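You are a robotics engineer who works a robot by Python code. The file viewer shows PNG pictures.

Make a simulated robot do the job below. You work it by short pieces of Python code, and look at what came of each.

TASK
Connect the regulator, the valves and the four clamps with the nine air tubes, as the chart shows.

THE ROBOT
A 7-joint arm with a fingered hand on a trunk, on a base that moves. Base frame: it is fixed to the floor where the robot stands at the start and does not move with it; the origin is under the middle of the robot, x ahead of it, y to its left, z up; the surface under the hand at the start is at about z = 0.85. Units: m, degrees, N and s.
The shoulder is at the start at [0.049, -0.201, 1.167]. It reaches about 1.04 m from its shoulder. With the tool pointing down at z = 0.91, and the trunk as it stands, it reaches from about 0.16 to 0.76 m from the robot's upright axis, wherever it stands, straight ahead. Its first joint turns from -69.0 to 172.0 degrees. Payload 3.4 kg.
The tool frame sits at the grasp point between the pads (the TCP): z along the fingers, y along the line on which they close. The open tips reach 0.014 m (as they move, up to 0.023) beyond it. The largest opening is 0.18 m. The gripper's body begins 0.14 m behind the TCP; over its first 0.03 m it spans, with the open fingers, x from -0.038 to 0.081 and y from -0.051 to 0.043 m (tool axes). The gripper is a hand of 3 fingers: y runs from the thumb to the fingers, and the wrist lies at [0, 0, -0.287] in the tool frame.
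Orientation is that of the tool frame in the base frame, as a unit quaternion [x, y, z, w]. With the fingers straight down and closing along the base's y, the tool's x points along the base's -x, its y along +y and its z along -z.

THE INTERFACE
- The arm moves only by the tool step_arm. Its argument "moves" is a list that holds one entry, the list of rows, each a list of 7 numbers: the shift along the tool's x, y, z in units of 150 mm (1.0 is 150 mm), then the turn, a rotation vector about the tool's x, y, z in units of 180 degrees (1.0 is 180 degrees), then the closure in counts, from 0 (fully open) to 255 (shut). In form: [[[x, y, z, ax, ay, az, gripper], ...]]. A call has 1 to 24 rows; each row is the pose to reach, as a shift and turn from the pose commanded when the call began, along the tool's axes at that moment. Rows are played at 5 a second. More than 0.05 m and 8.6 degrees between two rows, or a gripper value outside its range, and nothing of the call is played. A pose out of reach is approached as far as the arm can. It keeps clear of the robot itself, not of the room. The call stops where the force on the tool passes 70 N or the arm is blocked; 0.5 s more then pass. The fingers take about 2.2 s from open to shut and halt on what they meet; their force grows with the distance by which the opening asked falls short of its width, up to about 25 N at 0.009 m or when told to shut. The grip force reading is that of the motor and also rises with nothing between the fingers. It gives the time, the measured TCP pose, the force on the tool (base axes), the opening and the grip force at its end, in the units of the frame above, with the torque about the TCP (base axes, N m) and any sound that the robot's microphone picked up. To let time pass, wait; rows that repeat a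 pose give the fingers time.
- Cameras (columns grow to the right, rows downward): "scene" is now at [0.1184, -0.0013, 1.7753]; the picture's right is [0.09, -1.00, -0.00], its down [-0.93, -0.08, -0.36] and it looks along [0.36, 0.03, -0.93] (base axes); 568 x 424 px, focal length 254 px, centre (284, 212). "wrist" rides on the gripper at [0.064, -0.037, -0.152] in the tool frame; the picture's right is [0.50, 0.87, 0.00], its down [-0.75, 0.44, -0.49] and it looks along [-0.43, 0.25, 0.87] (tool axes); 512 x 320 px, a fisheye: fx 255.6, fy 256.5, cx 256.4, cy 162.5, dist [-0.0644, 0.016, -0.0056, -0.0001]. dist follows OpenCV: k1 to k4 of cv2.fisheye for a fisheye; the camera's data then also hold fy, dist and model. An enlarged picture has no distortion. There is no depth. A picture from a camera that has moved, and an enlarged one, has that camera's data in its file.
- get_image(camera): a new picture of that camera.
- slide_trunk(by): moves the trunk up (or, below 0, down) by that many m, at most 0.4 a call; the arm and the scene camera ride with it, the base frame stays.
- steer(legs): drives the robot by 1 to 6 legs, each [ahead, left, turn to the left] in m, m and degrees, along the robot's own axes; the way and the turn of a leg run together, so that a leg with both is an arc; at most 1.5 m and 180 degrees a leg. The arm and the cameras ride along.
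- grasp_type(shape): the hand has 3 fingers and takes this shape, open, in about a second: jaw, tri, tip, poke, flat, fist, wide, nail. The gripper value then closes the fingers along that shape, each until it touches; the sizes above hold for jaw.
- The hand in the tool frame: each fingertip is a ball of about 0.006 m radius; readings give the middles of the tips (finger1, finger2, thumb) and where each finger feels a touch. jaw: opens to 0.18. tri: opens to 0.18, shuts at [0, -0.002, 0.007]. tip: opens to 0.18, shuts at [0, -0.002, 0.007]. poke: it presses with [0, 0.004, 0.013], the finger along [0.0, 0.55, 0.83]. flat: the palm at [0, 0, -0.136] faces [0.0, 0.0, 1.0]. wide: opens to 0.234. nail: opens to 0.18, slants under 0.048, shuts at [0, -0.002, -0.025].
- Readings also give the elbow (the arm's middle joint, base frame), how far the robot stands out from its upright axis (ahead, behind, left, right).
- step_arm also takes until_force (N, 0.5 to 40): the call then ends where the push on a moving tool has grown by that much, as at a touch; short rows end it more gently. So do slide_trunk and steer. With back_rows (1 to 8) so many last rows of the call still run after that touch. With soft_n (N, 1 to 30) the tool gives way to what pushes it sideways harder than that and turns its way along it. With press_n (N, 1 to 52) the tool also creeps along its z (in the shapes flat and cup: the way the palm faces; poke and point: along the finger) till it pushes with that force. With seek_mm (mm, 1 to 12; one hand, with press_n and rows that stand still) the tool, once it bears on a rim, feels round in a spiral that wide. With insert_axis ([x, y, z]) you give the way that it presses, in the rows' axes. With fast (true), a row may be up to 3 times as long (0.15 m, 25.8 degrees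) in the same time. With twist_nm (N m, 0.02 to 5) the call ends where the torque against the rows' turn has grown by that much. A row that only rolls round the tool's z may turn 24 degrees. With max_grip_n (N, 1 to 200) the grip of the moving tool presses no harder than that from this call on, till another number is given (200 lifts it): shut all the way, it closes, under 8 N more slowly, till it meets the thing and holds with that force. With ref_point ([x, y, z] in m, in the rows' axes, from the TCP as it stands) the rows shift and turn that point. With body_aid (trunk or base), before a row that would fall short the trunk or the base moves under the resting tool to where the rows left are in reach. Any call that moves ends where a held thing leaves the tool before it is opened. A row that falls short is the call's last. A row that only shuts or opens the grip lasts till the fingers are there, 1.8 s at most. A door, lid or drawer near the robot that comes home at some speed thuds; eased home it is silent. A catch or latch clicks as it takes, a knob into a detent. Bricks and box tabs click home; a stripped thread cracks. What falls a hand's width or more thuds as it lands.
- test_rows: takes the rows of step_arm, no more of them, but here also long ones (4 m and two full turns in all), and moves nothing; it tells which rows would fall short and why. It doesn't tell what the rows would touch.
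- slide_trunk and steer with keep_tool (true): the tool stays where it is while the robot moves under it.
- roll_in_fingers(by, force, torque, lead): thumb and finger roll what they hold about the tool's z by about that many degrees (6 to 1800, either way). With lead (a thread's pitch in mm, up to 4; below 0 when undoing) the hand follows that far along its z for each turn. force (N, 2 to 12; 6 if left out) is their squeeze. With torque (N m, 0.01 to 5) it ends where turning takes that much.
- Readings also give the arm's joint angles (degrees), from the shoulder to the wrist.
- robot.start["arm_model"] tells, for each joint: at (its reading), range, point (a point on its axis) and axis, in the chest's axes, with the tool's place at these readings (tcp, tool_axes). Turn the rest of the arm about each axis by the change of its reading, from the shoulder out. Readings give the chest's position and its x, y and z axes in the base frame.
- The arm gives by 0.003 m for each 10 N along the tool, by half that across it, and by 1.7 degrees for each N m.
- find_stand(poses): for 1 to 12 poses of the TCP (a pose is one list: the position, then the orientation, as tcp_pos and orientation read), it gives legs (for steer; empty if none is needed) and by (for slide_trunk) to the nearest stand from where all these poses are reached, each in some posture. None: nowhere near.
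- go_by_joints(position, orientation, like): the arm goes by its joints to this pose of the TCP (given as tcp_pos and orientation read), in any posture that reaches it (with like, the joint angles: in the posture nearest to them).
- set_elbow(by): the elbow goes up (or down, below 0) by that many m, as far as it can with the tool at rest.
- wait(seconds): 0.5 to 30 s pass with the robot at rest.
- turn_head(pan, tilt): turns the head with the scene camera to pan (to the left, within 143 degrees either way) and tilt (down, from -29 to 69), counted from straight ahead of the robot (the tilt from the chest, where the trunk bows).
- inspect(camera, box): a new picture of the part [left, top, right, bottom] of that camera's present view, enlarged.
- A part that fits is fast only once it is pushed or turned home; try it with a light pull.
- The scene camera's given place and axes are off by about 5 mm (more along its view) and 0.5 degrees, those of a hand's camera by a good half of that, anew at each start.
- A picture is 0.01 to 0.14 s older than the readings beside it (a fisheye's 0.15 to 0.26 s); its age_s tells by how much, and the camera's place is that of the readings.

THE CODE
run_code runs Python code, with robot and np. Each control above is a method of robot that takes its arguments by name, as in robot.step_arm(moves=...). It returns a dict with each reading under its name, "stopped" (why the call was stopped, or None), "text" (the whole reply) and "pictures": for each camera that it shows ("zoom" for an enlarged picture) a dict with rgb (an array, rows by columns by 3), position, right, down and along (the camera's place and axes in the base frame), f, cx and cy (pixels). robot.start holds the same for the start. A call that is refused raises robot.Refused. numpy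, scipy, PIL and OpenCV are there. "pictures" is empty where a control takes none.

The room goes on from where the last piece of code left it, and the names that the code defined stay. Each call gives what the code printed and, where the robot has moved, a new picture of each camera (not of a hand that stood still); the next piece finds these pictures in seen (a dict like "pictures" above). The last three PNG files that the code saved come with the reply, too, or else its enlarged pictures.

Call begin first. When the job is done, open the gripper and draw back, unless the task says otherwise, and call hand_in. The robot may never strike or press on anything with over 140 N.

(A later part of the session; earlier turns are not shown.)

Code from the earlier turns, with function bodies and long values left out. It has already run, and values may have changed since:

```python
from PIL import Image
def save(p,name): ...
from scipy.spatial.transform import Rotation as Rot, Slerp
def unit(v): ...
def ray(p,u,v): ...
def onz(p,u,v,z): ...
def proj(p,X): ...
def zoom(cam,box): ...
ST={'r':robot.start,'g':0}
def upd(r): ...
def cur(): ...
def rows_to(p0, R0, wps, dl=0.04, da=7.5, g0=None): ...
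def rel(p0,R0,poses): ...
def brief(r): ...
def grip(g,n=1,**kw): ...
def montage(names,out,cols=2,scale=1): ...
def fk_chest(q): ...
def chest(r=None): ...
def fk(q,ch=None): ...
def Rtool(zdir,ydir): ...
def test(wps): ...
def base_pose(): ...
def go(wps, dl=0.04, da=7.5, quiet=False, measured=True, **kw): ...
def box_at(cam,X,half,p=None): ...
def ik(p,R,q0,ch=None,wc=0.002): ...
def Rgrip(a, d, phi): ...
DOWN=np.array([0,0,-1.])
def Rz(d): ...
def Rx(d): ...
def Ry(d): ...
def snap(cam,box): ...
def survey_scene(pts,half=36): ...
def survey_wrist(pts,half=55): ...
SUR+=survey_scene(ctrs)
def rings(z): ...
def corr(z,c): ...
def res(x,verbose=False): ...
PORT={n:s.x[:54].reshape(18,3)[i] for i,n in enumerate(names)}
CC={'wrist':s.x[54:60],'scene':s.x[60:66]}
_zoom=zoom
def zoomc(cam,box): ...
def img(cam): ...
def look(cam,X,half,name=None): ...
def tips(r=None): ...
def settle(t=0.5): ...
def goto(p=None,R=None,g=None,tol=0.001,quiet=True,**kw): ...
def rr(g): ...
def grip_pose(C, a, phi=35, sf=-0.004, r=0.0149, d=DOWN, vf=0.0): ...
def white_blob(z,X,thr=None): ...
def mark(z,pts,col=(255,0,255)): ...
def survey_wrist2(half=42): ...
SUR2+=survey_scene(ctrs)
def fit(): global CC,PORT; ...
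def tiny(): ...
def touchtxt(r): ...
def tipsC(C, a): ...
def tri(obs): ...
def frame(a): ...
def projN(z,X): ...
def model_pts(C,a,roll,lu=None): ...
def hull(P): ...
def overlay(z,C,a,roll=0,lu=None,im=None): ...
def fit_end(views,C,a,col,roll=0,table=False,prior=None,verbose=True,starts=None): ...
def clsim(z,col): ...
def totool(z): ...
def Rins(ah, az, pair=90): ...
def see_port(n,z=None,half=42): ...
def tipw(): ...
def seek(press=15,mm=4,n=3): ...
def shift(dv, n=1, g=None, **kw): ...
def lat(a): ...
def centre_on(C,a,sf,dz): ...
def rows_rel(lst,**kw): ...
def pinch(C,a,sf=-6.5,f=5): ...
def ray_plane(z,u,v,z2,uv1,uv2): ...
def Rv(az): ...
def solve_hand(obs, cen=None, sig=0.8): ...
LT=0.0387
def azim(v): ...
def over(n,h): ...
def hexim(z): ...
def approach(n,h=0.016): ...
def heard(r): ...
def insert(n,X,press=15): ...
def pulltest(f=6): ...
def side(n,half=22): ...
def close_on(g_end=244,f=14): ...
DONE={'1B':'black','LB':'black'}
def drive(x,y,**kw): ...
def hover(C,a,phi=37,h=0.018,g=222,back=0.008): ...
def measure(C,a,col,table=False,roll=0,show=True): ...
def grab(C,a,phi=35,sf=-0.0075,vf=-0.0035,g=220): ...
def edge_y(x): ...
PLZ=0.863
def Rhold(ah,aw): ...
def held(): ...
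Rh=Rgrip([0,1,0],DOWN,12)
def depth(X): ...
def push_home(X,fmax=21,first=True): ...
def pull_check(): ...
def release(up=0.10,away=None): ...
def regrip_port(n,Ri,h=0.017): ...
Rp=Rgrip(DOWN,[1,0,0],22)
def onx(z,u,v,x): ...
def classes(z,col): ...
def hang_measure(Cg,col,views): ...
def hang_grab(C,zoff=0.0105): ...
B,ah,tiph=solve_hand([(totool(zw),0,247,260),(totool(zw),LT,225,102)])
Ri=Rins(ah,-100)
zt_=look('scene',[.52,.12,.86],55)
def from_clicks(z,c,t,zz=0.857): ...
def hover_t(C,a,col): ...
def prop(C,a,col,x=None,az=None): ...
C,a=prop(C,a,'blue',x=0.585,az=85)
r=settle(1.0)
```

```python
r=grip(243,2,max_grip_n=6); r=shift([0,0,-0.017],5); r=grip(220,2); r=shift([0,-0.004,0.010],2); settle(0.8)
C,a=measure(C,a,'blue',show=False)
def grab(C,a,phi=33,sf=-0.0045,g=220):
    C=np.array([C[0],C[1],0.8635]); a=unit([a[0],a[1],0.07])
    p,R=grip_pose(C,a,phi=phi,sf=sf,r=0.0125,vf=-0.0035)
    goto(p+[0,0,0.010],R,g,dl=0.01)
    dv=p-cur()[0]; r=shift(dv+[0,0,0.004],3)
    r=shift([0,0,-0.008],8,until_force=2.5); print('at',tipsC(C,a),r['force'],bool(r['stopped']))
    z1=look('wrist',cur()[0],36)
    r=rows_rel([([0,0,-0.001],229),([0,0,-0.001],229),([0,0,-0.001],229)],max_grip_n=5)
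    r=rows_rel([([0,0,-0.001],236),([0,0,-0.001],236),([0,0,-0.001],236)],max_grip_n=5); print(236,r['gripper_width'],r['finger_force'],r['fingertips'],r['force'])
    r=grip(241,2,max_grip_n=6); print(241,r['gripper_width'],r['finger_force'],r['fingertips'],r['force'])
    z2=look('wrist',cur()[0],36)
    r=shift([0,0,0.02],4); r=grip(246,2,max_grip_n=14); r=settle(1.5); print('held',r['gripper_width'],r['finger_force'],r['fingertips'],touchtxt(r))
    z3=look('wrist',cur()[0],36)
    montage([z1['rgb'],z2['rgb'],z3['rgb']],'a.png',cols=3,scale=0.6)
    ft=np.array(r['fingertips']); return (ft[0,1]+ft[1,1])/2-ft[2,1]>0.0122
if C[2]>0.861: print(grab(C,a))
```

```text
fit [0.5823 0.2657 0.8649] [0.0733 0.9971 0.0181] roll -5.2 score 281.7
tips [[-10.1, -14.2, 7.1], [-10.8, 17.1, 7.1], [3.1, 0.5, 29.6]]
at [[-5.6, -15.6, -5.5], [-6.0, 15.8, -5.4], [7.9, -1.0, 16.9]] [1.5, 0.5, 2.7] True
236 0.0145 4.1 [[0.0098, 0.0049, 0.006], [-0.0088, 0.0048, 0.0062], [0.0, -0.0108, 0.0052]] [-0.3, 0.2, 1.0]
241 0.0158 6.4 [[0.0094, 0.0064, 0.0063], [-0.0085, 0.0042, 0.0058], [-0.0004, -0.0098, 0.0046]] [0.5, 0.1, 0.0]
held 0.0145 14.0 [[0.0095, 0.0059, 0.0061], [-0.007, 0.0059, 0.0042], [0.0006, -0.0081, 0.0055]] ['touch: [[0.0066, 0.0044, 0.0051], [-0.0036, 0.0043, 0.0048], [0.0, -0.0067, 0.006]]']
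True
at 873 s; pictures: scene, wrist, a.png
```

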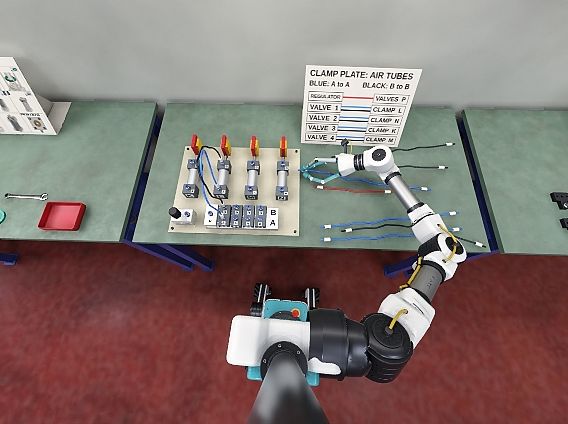

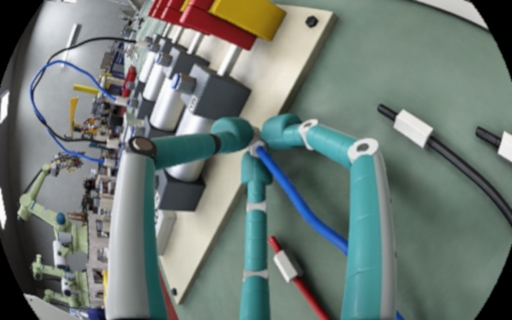

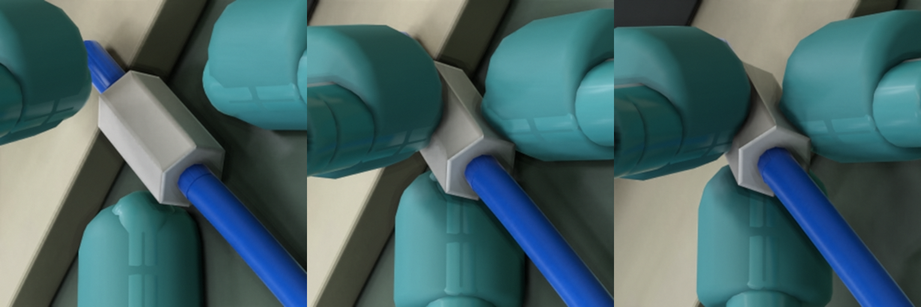

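```python
def carry_first(n,az,by=None,ztop=1.41):
    global ah,tiph,Ri
    p,R=cur(); y=PORT[n][1]
    r=go([([p[0]-0.02,p[1]-0.06,1.05],R),([min(p[0],.52),.17,1.25],Rh),([.45,.18,ztop],Rh)],dl=0.025,quiet=True)
    if r['stopped'] or not held(): print('lost',r['stopped']); return False
    drive(-0.22,(y-0.08) if by is None else by); settle(1.0)
    ah=unit([0,-0.16,1]); tiph=np.array([0,-0.004,0.036]); Ri=Rins(ah,az)
    W=[(np.array([.18,y-0.12,ztop-0.03]),Rh),(np.array([.18,y-0.05,1.18]),Rins(ah,-100)),(np.array([.21,y-0.02,1.08]),Rins(ah,-150))]
    if az>0: W.append((np.array([.24,y,1.07]),Ri))
    else: W.append((np.array([.24,y,1.07]),Ri))
    t=test([(a_,b_,246) for a_,b_ in W])
    if 'every row' not in t: print(t); return False
    r=go(W,dl=0.02,da=5,quiet=True); r=settle(1.0); print(r['tcp_pos'],held(),r['fingertips'])
    return held()
ok=carry_first('4A',178)
if ok:
    r=go([(PORT['4A']+[-0.03,0,0.07]-Ri@tiph,Ri),(PORT['4A']+[0,0,0.035]-Ri@tiph,Ri)],dl=0.015,da=5,quiet=True)
    X,za=approach('4A',0.02)
    zw=look('wrist',cur()[0],36); print(ST['r']['fingertips'])
    montage([mark(za,[X,tipw()]),zw['rgb']],'a.png')
```

```text
base [-0.2243, 0.3392, 0.1] [0.2844, 0.2209, 1.4079] None
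[0.2429, 0.4184, 1.0712] True [[0.0084, 0.0044, 0.0049], [-0.0076, 0.0041, 0.0047], [0.0002, -0.0094, 0.0055]]
port seen [0.3522 0.4184 0.9264] survey [0.3516 0.4181 0.9264] tip [0.3507 0.4177 0.9457] [0.07, 0.21, 0.09]
[[0.0083, 0.0046, 0.0049], [-0.0076, 0.0041, 0.0047], [-0.0006, -0.0103, 0.0065]]
at 898 s; pictures: scene, wrist, a.png
```

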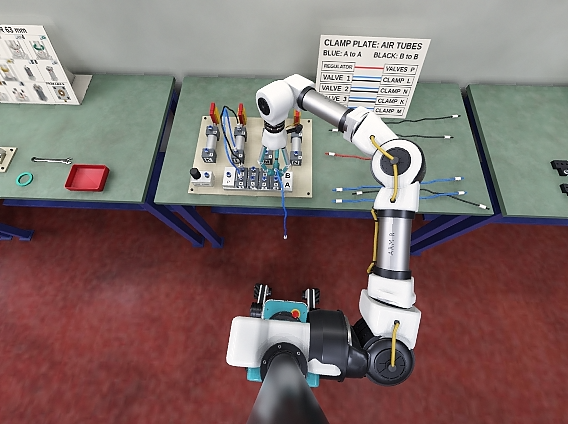

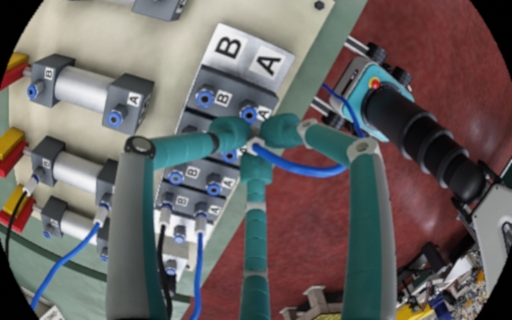

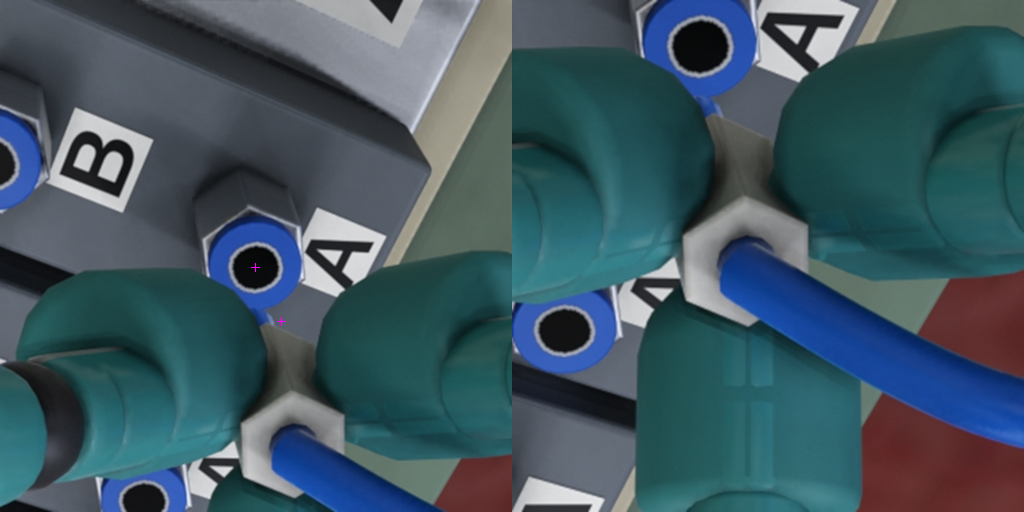

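```python
def finish(n,az,rear,tip,zw):
    global B,ah,tiph,Ri,X
    B,ah,tiph=solve_hand([(totool(zw),0,*rear),(totool(zw),LT,*tip)])
    Ri=Rins(ah,az)
    X,za=approach(n,0.016)
    z2=hexim(look('wrist',cur()[0],36))
    ok=push_home(X)
    if ok: ok=pull_check()
    montage([z2,look('wrist',cur()[0],36)['rgb']],'a.png',scale=0.6)
    return ok
def find_hang(y0):
    # back off to the front and turn for the hanging grip
    p,R=cur(); az=azim(R[:,1])%360
    W=[([.18,p[1]-0.03,1.10],R,190)]
    for a_ in (180,270):
        if a_>az+20: W.append(([.16,p[1]-0.08,1.07],Rv(a_)))
    W.append(([.15,y0-0.17,1.0],Rp))
    r=go(W,dl=0.03,quiet=True); settle(1.0)
    z=look('scene',[.25,y0,.75],55); save(z,'b.png'); return z
ok=finish('4A',178,(234,260),(186,119),zw)
if ok:
    DONE['4A']='blue'; release(0.11); zh=find_hang(0.42)
```

```text
rear [-0.0009 -0.0012  0.0006] axis [-0.0738 -0.1379  0.9877] phi 9.0 tip [-0.0038 -0.0065  0.0389] res [ 0.8 -0.3  0.1 -0.   1.6  1.6  0.3  0.3]
port seen None survey [0.3516 0.4181 0.9264] tip [0.3533 0.4173 0.9429] [-0.07, 0.2, -0.3]
-2.7:-0 -2.1:-1 2.2:1 2.5:-1 4.4:1 4.6:3 4.5:5 4.9:9 5.3:10 4.9:12 4.7:15 5.1:18 6.6:19 8.7:20 9.4:20 8.3:20 11.3:21 snap False F [-2.3, 2.1, 21.3] [[0.0077, 0.0077, 0.005], [-0.0084, 0.0066, 0.0052], [0.0, -0.0049, 0.0025]]
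at 913 s; pictures: scene, wrist, a.png
```

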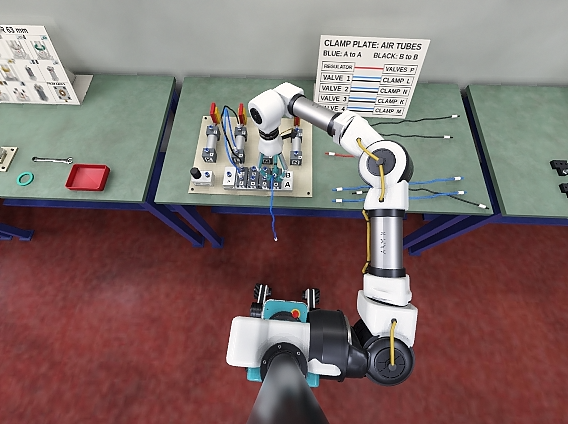

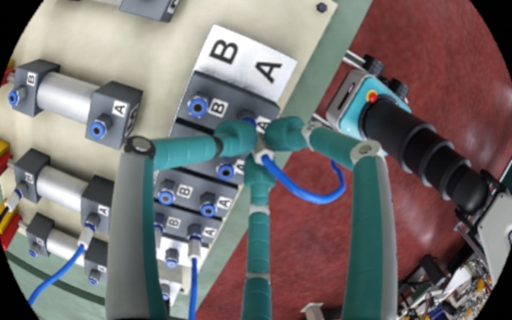

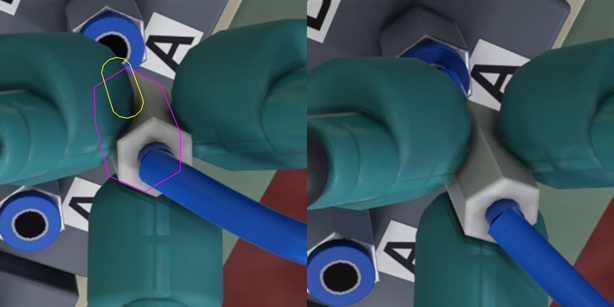

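```python
r=shift([0,0,0.004],2); r=shift([0,0,0.004],2); r=settle(); print(r['mean force'],r['fingertips'],r['gripper_width'])
Ms=[totool(z) for z in SUR+SUR2 if z['cam']=='wrist']
Pm=np.array([m['position'] for m in Ms]); print(Pm.mean(0),Pm.std(0)); 
for k in ('right','down','along'): A=np.array([m[k] for m in Ms]); print(k,A.mean(0),A.std(0))
zz=totool(zw); print('zw',zz['position'],zz['right'],zz['down'],zz['f'],zz['cx'],zz['cy'])
z3=look('wrist',cur()[0],36); zz=totool(z3); print('now',zz['position'],zz['right'],zz['down'],zz['f'],zz['cx'],zz['cy'])
montage([z3['rgb'],look('scene',PORT['4A']+[0,0,.015],12)['rgb']],'a.png')
```

```text
[-0.24, 1.22, 7.1] [[0.0077, 0.0077, 0.005], [-0.0084, 0.0063, 0.0049], [-0.0001, -0.0064, 0.003]] 0.0183
[ 0.0639 -0.037  -0.1533] [0.0008 0.0012 0.001 ]
right [0.5002 0.8659 0.0007] [0.0012 0.0007 0.0012]
down [-0.7537  0.4357 -0.492 ] [0.0006 0.0014 0.0009]
along [-0.4263  0.2456  0.8706] [0.0011 0.001  0.0005]
zw [ 0.065  -0.039  -0.1594] [0.5006 0.8657 0.0013] [-0.7561  0.438  -0.4864] 1773.8 237.1 374.0
now [ 0.0669 -0.0378 -0.1572] [0.5003 0.8658 0.0025] [-0.7538  0.4369 -0.4909] 1777.1 258.7 359.3
at 916 s; pictures: scene, wrist, a.png
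```

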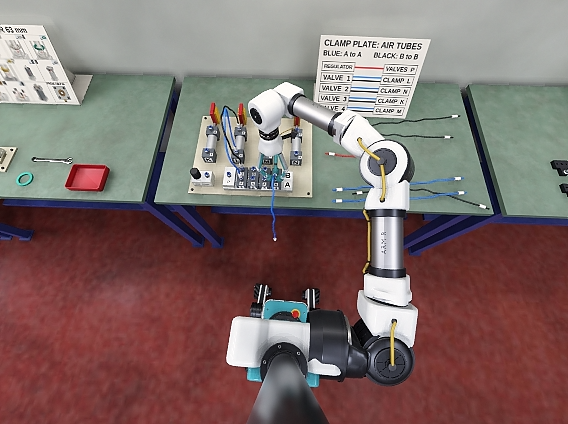

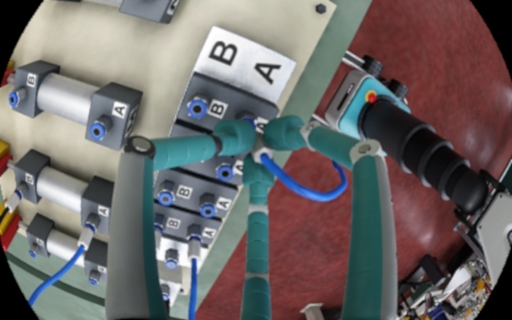

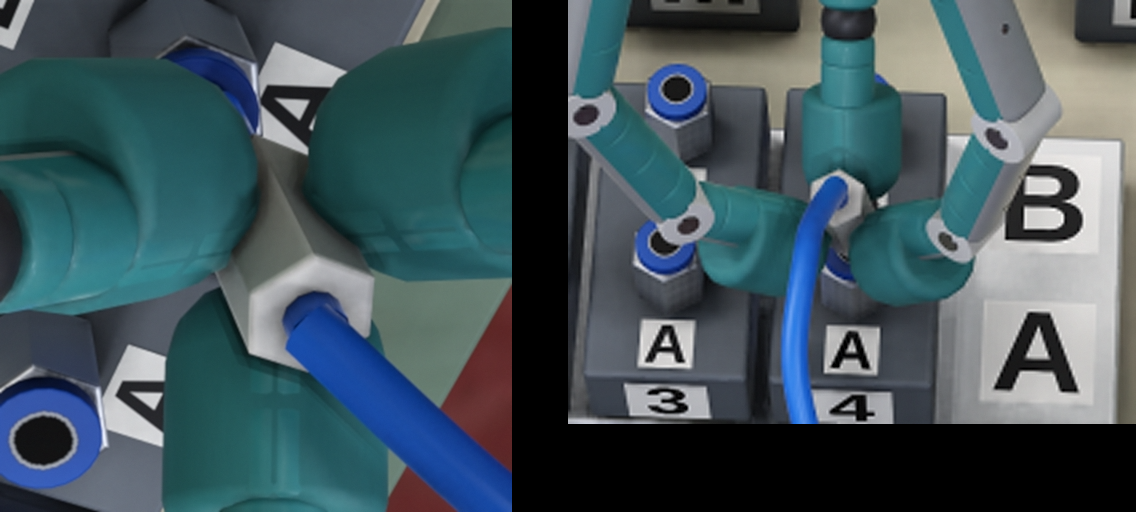

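```python
M0=np.array([np.array([m[k] for m in Ms]).mean(0) for k in ('right','down','along')]).T
U,_,Vt=np.linalg.svd(M0);M0=U@Vt
MOUNT_P=np.array([0.064,-0.037,-0.1528])+M0@CC['wrist'][:3]; MOUNT_R=M0@Rot.from_rotvec(CC['wrist'][3:]).as_matrix()
def fixw(z,cam):
    z['cam']=cam; z['tcp']=cur()
    if cam=='wrist':
        p,R=cur(); z['position']=p+R@MOUNT_P; z['right'],z['down'],z['along']=(R@MOUNT_R).T
    return z
def zoomc(cam,box): return fixw(corr(_zoom(cam,box),CC[cam]),cam)
def img(cam): return fixw(corr(robot.get_image(camera=cam)['pictures'][cam],CC[cam]),cam)
HB=[220,110,292,182]
def handpic():
    z=zoomc('wrist',HB); return z
r=shift([0,0,0.02],6); r=settle(1.0); print(r['mean force'],r['fingertips'],r['gripper_width'])
zw=handpic(); print(zw['f'],zw['cx'],zw['cy'],proj(zw,cur()[0]))
montage([mark(zw,[cur()[0],*tips()]),look('scene',PORT['4A']+[0,0,.025],12)['rgb']],'a.png')
```

```text
[0.13, 0.13, 0.12] [[0.0086, 0.0065, 0.0067], [-0.0079, 0.0067, 0.0054], [0.0001, -0.0065, 0.0042]] 0.0144
1770.5 258.7 373.7 [258.0756 269.1036]
at 919 s; pictures: scene, wrist, a.png
```

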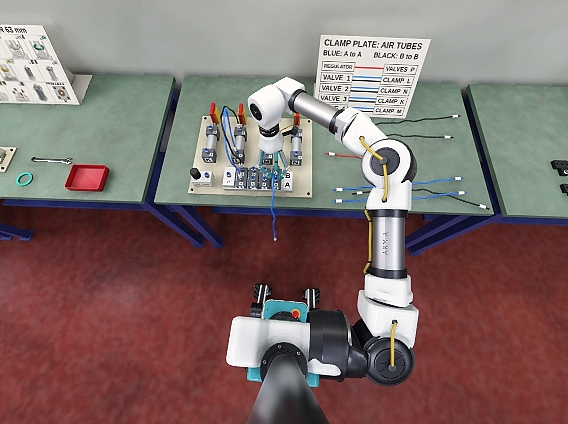

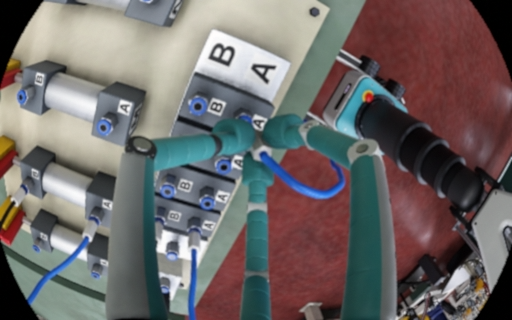

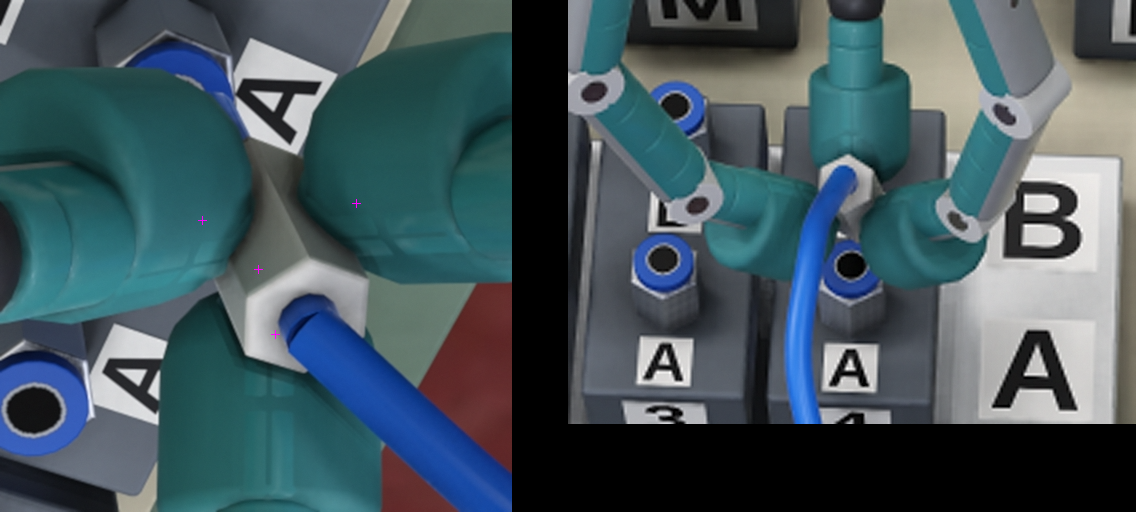

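```python
zt=totool(zw)
B,ah,tiph=solve_hand([(zt,0,306,314),(zt,0.022,250,198),(zt,LT,215,127)])
Ri=Rins(ah,178)
X,za=approach('4A',0.022)
zw=handpic()
montage([mark(za,[X,tipw()]),hexim(zw),mark(look('scene',PORT['4A']+[0,0,.025],12),[X,tipw()])],'a.png',cols=3,scale=0.8)
```

```text
rear [ 0.0003  0.0053 -0.0048] axis [-0.0175 -0.2827  0.9591] phi 16.5 tip [-0.0004 -0.0057  0.0323] res [-0.  -0.3  0.2  0.5 -0.1 -0.3  0.2 -0.  -0.  -0.8]
port seen [0.3515 0.4187 0.9264] survey [0.3516 0.4181 0.9264] tip [0.3514 0.4206 0.9498] [-0.29, 0.08, -0.8]
at 923 s; pictures: scene, wrist, a.png
```

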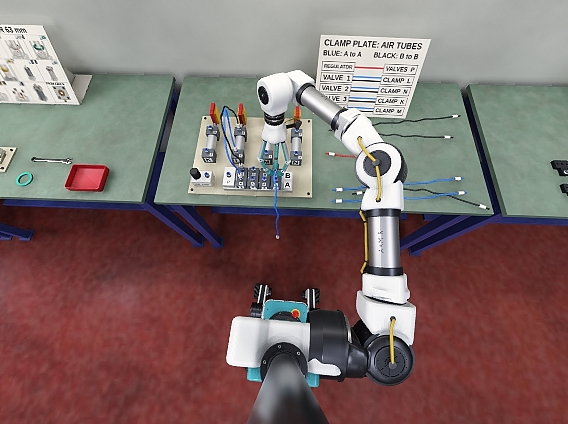

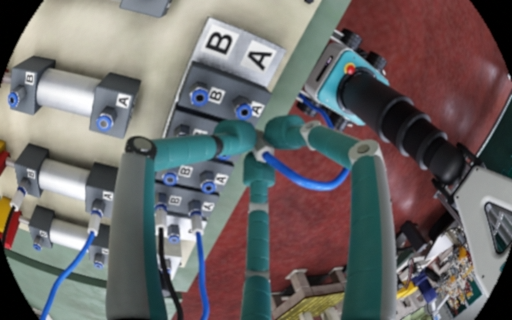

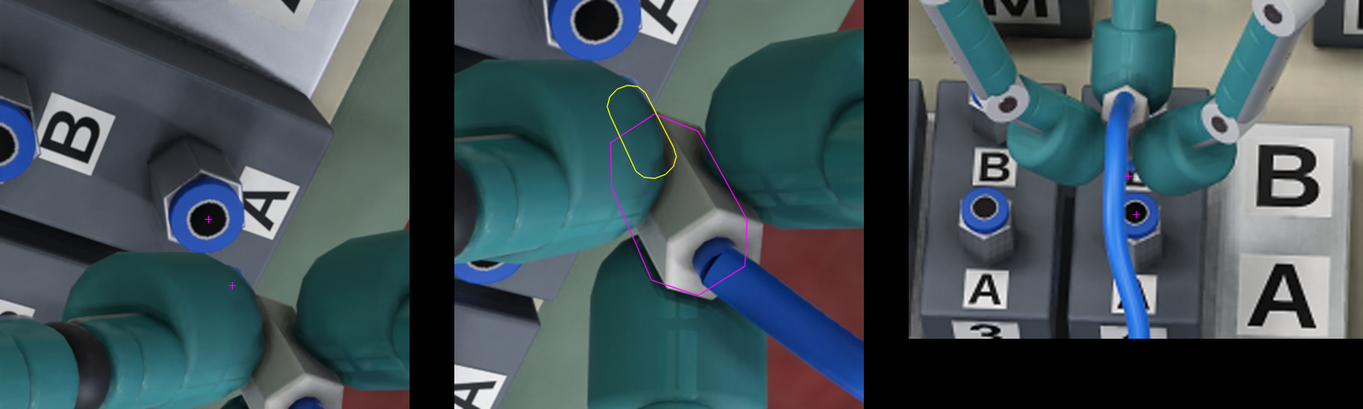

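```python
zt=totool(zw)
B,ah,tiph=solve_hand([(zt,0,327,315),(zt,0.022,257,203),(zt,LT,212,128)],sig=1.2)
Ri=Rins(ah,178)
X,za=approach('4A',0.016)
def push_home(X,fmax=21,first=True):
    if first:
        d=X-tipw(); r=shift([d[0],d[1],d[2]+0.002],3)
    L=[];snap=False
    for i in range(34):
        r=shift([0,0,-0.0015],1); dep=depth(X); h=heard(r); F=r['force']
        snap|=any('snap' in s for s in h)
        L.append(f"{dep:.1f}:{F[2]:.0f}"+('*' if h else ''))
        if r['stopped']: print('stopped',r['stopped']); break
        if not snap and ((F[2]>7.5 and dep<5.5) or F[2]>15.5): print(' '.join(L)); print('JAM',F); shift([0,0,0.0005*F[2]],2); return False
        if r['gripper_width']<0.007: print(' '.join(L)); print('GRIP LOST',r['fingertips']); return False
        if F[2]>fmax or dep>23: break
    print(' '.join(L),'snap',snap,'F',r['force'],r['fingertips'])
    return snap
z2=hexim(handpic())
ok=push_home(X)
montage([z2,handpic()['rgb'],look('scene',PORT['4A']+[0,0,.015],12)['rgb']],'a.png',cols=3,scale=0.8)
```

```text
rear [ 0.0013  0.007  -0.0053] axis [-0.043  -0.3372  0.9405] phi 19.9 tip [-0.0004 -0.006   0.0311] res [-0.1  0.1  0.  -0.3 -0.1  0.2 -0.1 -0.4 -0.2 -0.9]
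port seen None survey [0.3516 0.4181 0.9264] tip [0.3524 0.4179 0.9401] [0.36, 0.37, 0.11]
-3.3:0 -0.7:-0 0.2:0 1.0:3 1.1:3 0.4:7 0.6:8
JAM [1.0, 0.4, 8.2]
at 931 s; pictures: scene, wrist, a.png
```

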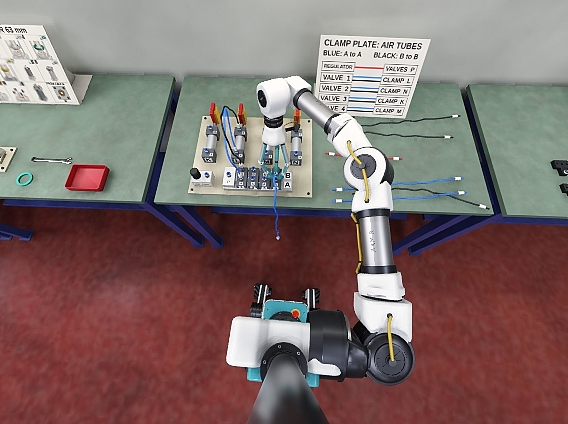

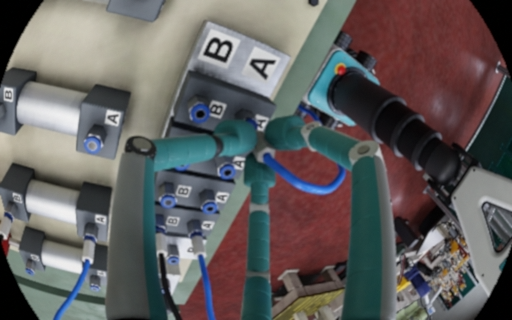

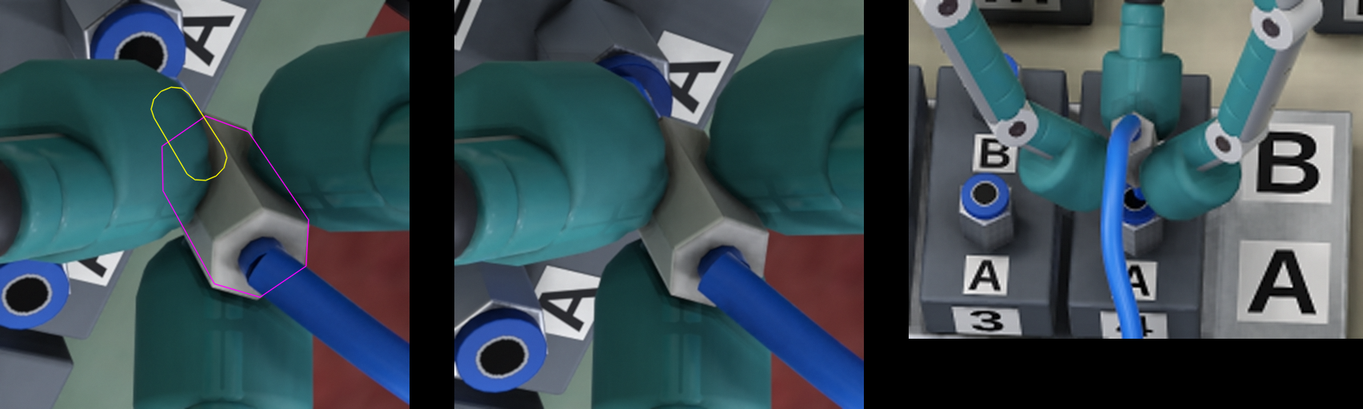

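```python
print(ST['r']['force'],tipw()-PORT['4A'])
zs=look('scene',PORT['4A']+[0,0,.004],6); zw=look('wrist',PORT['4A'],18)
montage([mark(zs,[PORT['4A'],tipw()]),mark(zw,[PORT['4A'],tipw()])],'a.png')
```

```text
[0.3, -1.3, 4.0] [-0.0003  0.0005 -0.0014]
at 931 s; pictures: a.png
```

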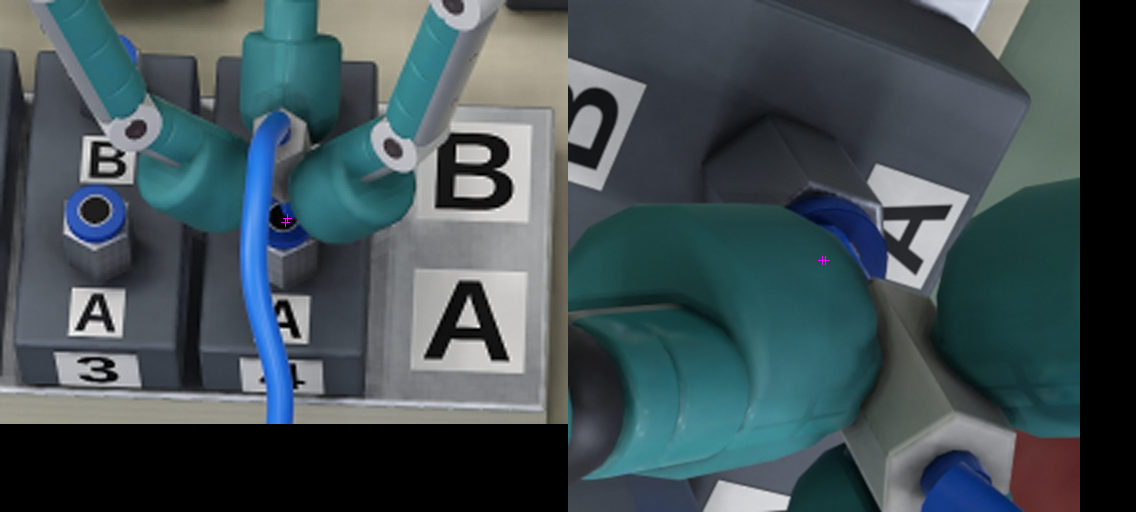

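```python
def crop(im,u,v,h,k):
    c=Image.fromarray(im).crop((int(u-h),int(v-h),int(u+h),int(v+h))).resize((int(2*h*k),int(2*h*k)),Image.BICUBIC); return np.array(c)
def gam(im,g=0.6): return (255*(im/255.)**g).astype(np.uint8)
zw=handpic()
montage([gam(crop(zs['rgb'],286,180,80,3.2)),gam(hexim(zw))],'a.png')
print(proj(zw,PORT['4A']),proj(zs,PORT['4A']))
```

```text
[214.9667 129.1173] [287.5837 218.6004]
at 931 s; pictures: a.png
```

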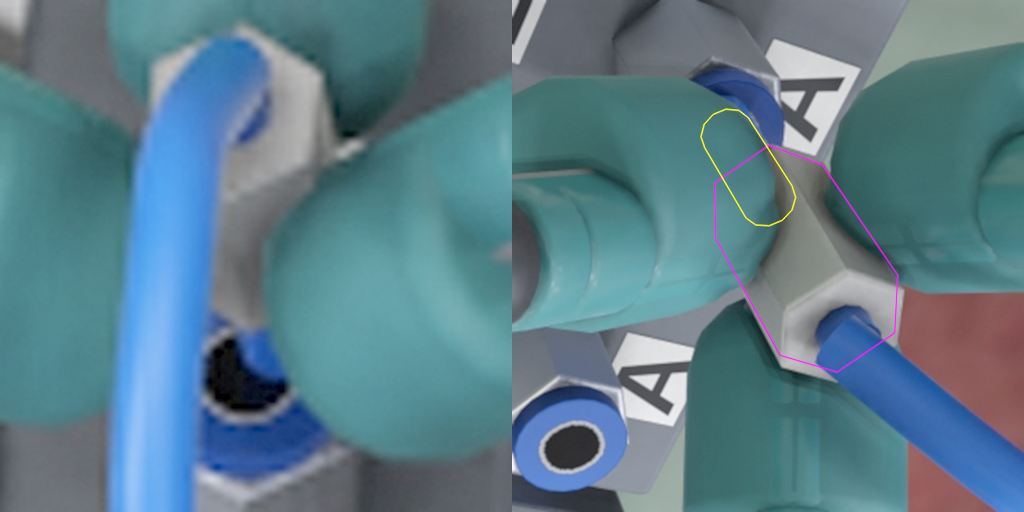

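```python
def mouth(n,h=0.002):
    z=look('scene',PORT[n]+[0,0,.004],6); u,v=proj(z,PORT[n]+[0,0,.008]); return gam(crop(mark(z,[]),u,v,70,3.6))
r=shift([0,0,0.004],2); r=shift([-0.0024,0.002,0],2); r=settle(); print(r['mean force'])
m1=mouth('4A')
tiph=tiph+cur()[1].T@np.array([0.0022,-0.0019,0])
ok=push_home(PORT['4A'],first=False)
montage([m1,mouth('4A'),handpic()['rgb']],'a.png',cols=3,scale=0.7)
```

```text
[-0.13, 0.16, -0.4]
-0.9:1 -0.5:3 -0.0:3 -0.0:7 0.2:10
JAM [0.0, 0.1, 10.3]
at 938 s; pictures: scene, wrist, a.png
```

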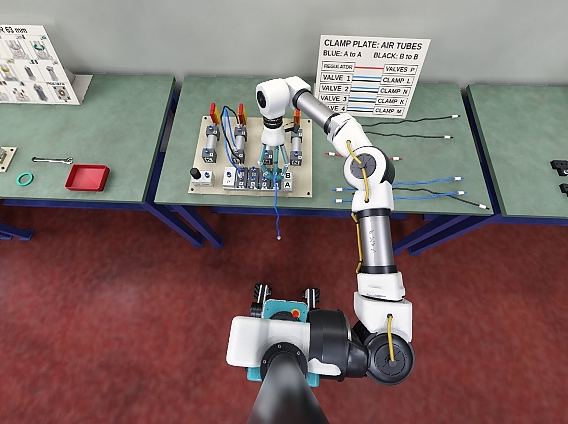

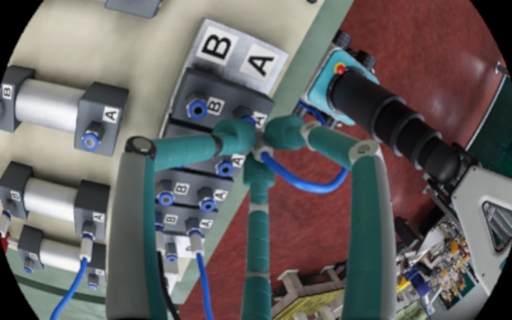

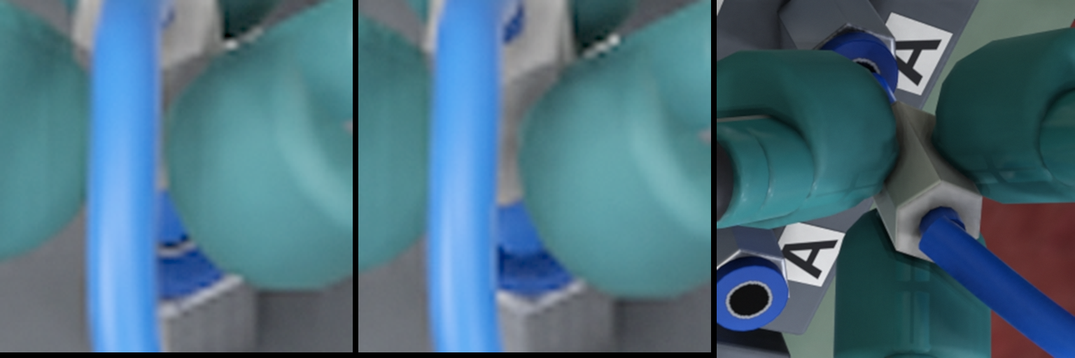

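```python
def seek(press=7,mm=4,n=3):
    p,R=cur(); ax=(R.T@DOWN).tolist()
    return upd(robot.step_arm(moves=[[[0,0,0,0,0,0,float(ST['g'])]]*n],press_n=press,seek_mm=mm,insert_axis=ax))
r=shift([0.0015,-0.0007,0.003],2); print(r['force'])
r=seek(6,3); print(heard(r),r['stopped'],r['force'],depth(PORT['4A']),r['fingertips'],r['gripper_width'])
montage([mouth('4A'),handpic()['rgb']],'a.png',cols=2,scale=0.7)
```

```text
[-0.3, 0.3, -0.6]
['the tool went since the first touch: [-0.0004, 0.0003, -0.0045]'] None [-1.2, -2.4, 1.6] 10.048563451989002 [[0.0092, 0.0075, 0.0069], [-0.008, 0.0075, 0.0069], [-0.0007, -0.0077, 0.0033]] 0.0153
at 958 s; pictures: scene, wrist, a.png
```

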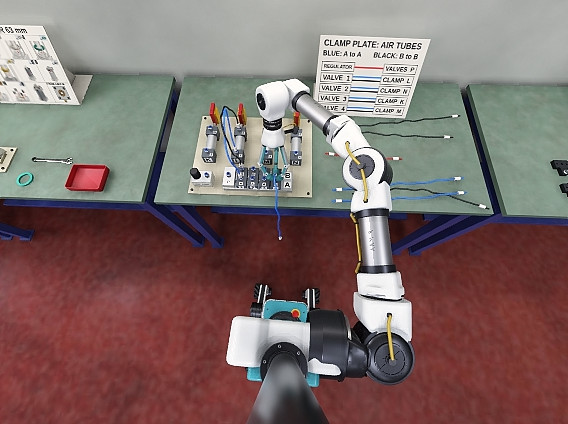

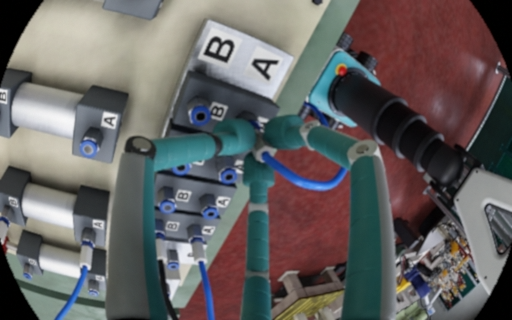

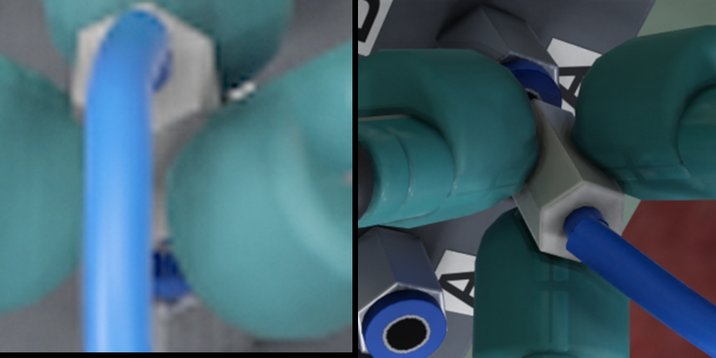

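```python
ok=push_home(PORT['4A'],first=False)
if ok: ok=pull_check()
montage([mouth('4A'),handpic()['rgb']],'a.png',cols=2,scale=0.7)
```

```text
10.2:2 10.6:5 11.8:8 11.7:10 12.2:12 14.5:10* 15.0:10 17.9:11 18.2:13 17.6:15 17.7:16 18.1:19 18.9:21 20.9:20 22.6:21 23.1:23 snap True F [2.6, -4.5, 22.6] [[0.01, 0.009, 0.0057], [-0.0066, 0.0081, 0.0064], [0.0, -0.0047, 0.0037]]
pull 0:2.6 0.3:0.8 0.4:-0.7 1.4:-6.3 HOLDS
at 976 s; pictures: scene, wrist, a.png
```

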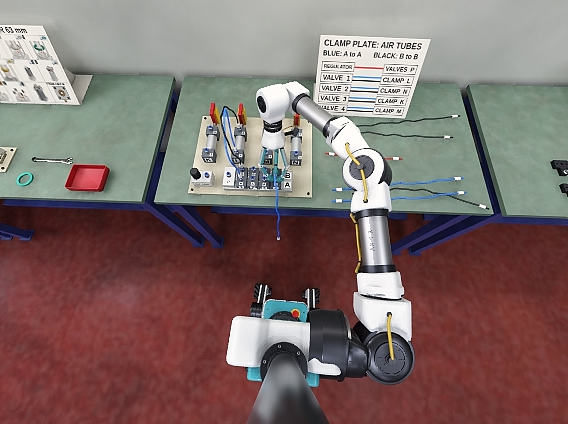

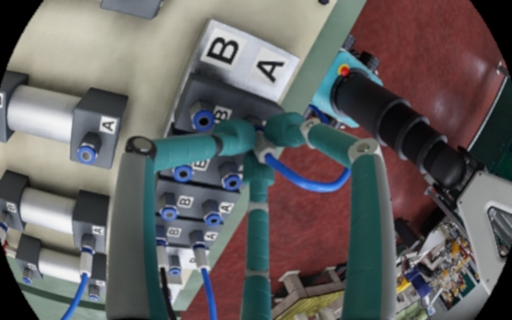

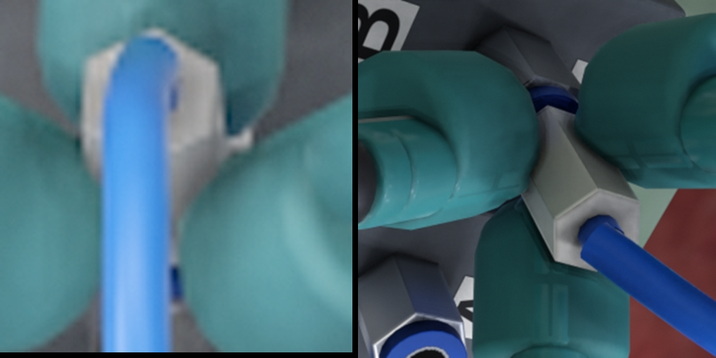

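```python
DONE['4A']='blue'; release(0.11); zh=find_hang(0.42)
```

```text
released [0.357, 0.422, 1.0459] [0.1, -0.4, 1.0] None
at 991 s; pictures: scene, wrist, b.png
```

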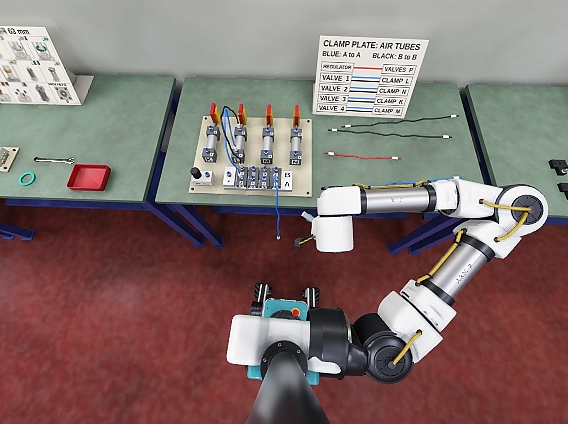

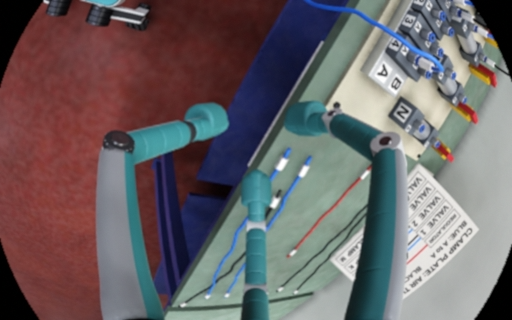

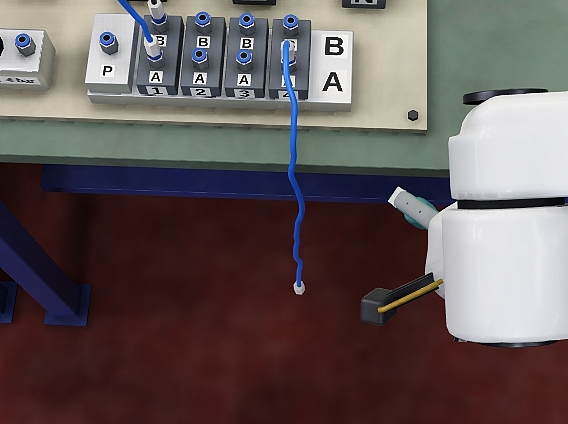

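```python
def hang_go(zh,u,v,zg,col):
    Cg=onz(zh,u,v,zg); print('guess',Cg)
    zsc=look('scene',Cg,16)
    drive(-0.28+(Cg[0]-0.235),Cg[1]-0.07); settle(1.0)
    pg=Cg-Rp@np.array([0,0,0.011])
    W=[(pg+[-0.10,0,0.15],Rp,190),(pg+[-0.08,0,0],Rp,190),(pg,Rp,190)]
    t=test(W)
    if 'every row' not in t: print(t); return None
    r=go(W[:2],dl=0.025,quiet=True); r=settle(0.8); print('elbow',r['elbow'])
    zw1=look('wrist',Cg,55)
    b1=white_blob(zw1,Cg,70); b2=white_blob(zsc,Cg,70)
    if b1 is None or b2 is None:
        print('no blob',b1 is None,b2 is None); montage([mark(zsc,[Cg]),mark(zw1,[Cg])],'a.png',scale=0.8); return None
    C1,e=tri([(zw1,*b1[0]),(zsc,*b2[0])]); print('tri',C1,e)
    if max(e)>4: montage([mark(zsc,[C1]),mark(zw1,[C1])],'a.png',scale=0.8); return None
    return hang_measure(C1,col,[zsc,zw1])
C=hang_go(zh,299,287,0.59,'blue')
if C is not None: hang_grab(C)
```

```text
guess [0.2073 0.4022 0.59  ]
base [-0.3095, 0.3303, -0.0] [0.0584, 0.2384, 0.9975] None
elbow [0.0975, 0.1151, 1.0606]
tri [0.2088 0.4026 0.5768] [0.4 0.4]
fit [0.2098 0.4027 0.5767] [ 0.0116 -0.004  -0.9999] roll 0.2 score 271.7
226 0.0214 0.0 [[0.0152, 0.0082, 0.0075], [-0.015, 0.008, 0.0071], [-0.0004, -0.0172, 0.0069]] []
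234 0.0179 5.1 [[0.0098, 0.0061, 0.0057], [-0.0101, 0.0055, 0.0064], [0.0004, -0.0121, 0.0059]] ['touch: [[0.0067, 0.0043, 0.0052], [-0.0052, 0.0034, 0.0045], [0.0003, -0.0075, 0.0068]]']
239 0.0179 5.1 [[0.0098, 0.0061, 0.0057], [-0.0101, 0.0055, 0.0064], [0.0004, -0.0121, 0.0059]] ['touch: [[0.0058, 0.0047, 0.0054], [-0.0064, 0.0024, 0.0052], [0.0, -0.0085, 0.0071]]']
0.0168 12.5 [[0.0104, 0.005, 0.0063], [-0.0091, 0.0056, 0.0059], [0.0006, -0.0112, 0.005]] ['touch: [[0.0056, 0.0034, 0.0048], [-0.0063, 0.0042, 0.0044], [-0.0004, -0.0072, 0.0064]]']
at 1016 s; pictures: scene, wrist, b.png, a.png
```

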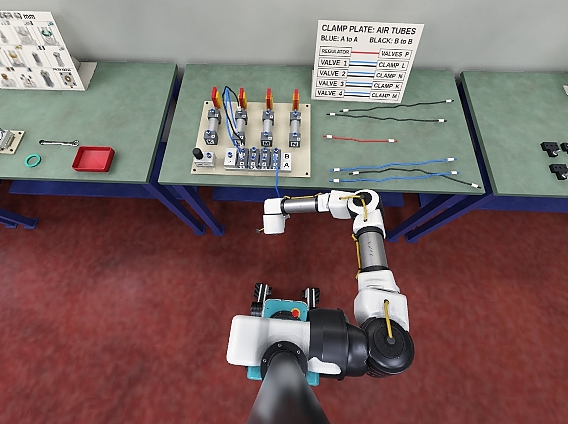

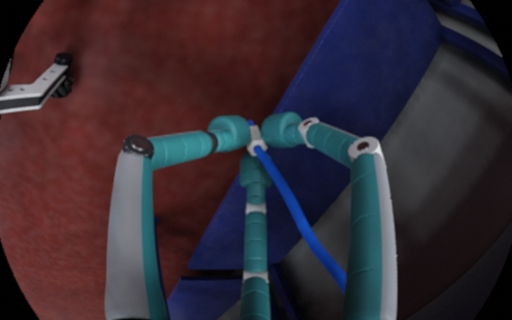

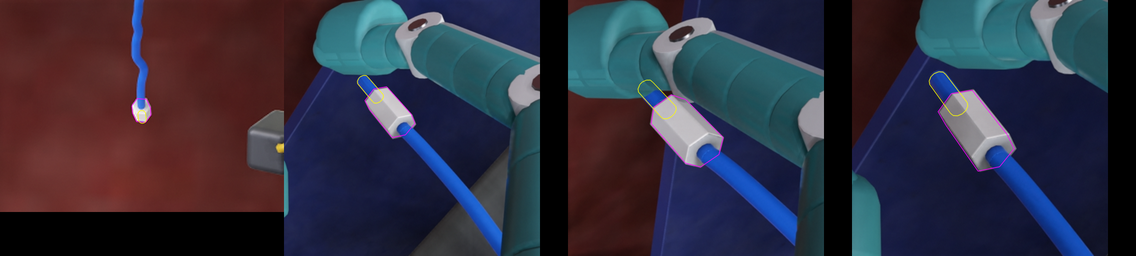

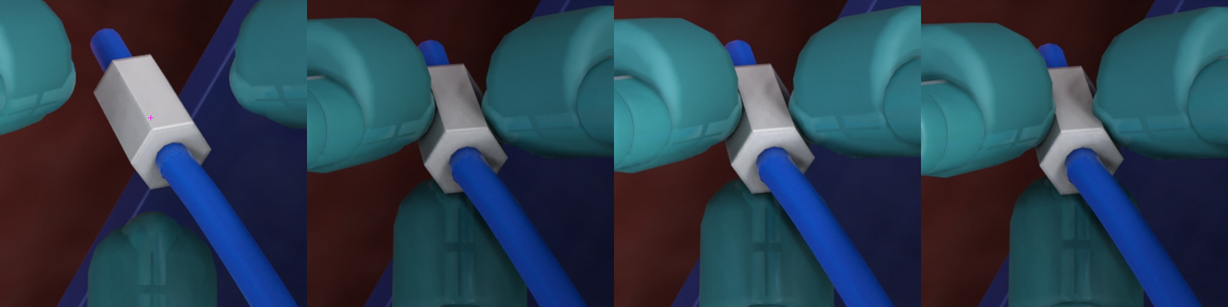

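```python
def lift_second(y_port,bx,by):
    global ah,tiph
    r=grip(245,2,max_grip_n=14)
    ah=unit([0,-0.14,1]); tiph=np.array([0,-0.004,0.039])
    p,R=cur()
    r=go([(p+[-0.05,0,0.03],R),([.15,p[1],0.85],R),([.17,p[1],1.08],R)],dl=0.025,da=6,quiet=True)
    return r
def path(W,**kw):
    W=[(np.array(a_,float),b_,ST['g']) for a_,b_ in W]
    t=test(W)
    if 'every row' not in t: print(t[:400]); return False
    r=go(W,quiet=True,**{**dict(dl=0.02,da=6),**kw})
    if r['stopped']: print(r['stopped'],r['force'])
    return not r['stopped']
def at_port(n,az,h=0.03):
    global Ri,X,zw
    Ri=Rins(ah,az)
    X,za=approach(n,h)
    zw=handpic(); print(held(),ST['r']['fingertips'])
    montage([hexim(zw),look('scene',PORT[n]+[0,0,.08],45)['rgb']],'a.png')
lift_second(0.418,0,0)
drive(-0.15,0.42); settle(1.0)
Ri=Rins(ah,-130)
if path([([.36,.40,1.17],Rins(ah,-60)),([.45,.43,1.12],Ri),(PORT['MA']+[0,0,0.05]-Ri@tiph,Ri)]): at_port('MA',-130)
```

```text
base [-0.1497, 0.4208, 0.0] [0.3295, 0.4902, 1.08] None
port seen [0.4685 0.4677 0.9294] survey [0.4674 0.4691 0.9294] tip [0.4667 0.468  0.9603] [0.24, -0.02, -0.13]
True [[0.0064, 0.0066, 0.0048], [-0.0102, 0.0036, 0.005], [-0.0003, -0.0097, 0.0054]]
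at 1036 s; pictures: scene, wrist, a.png
```

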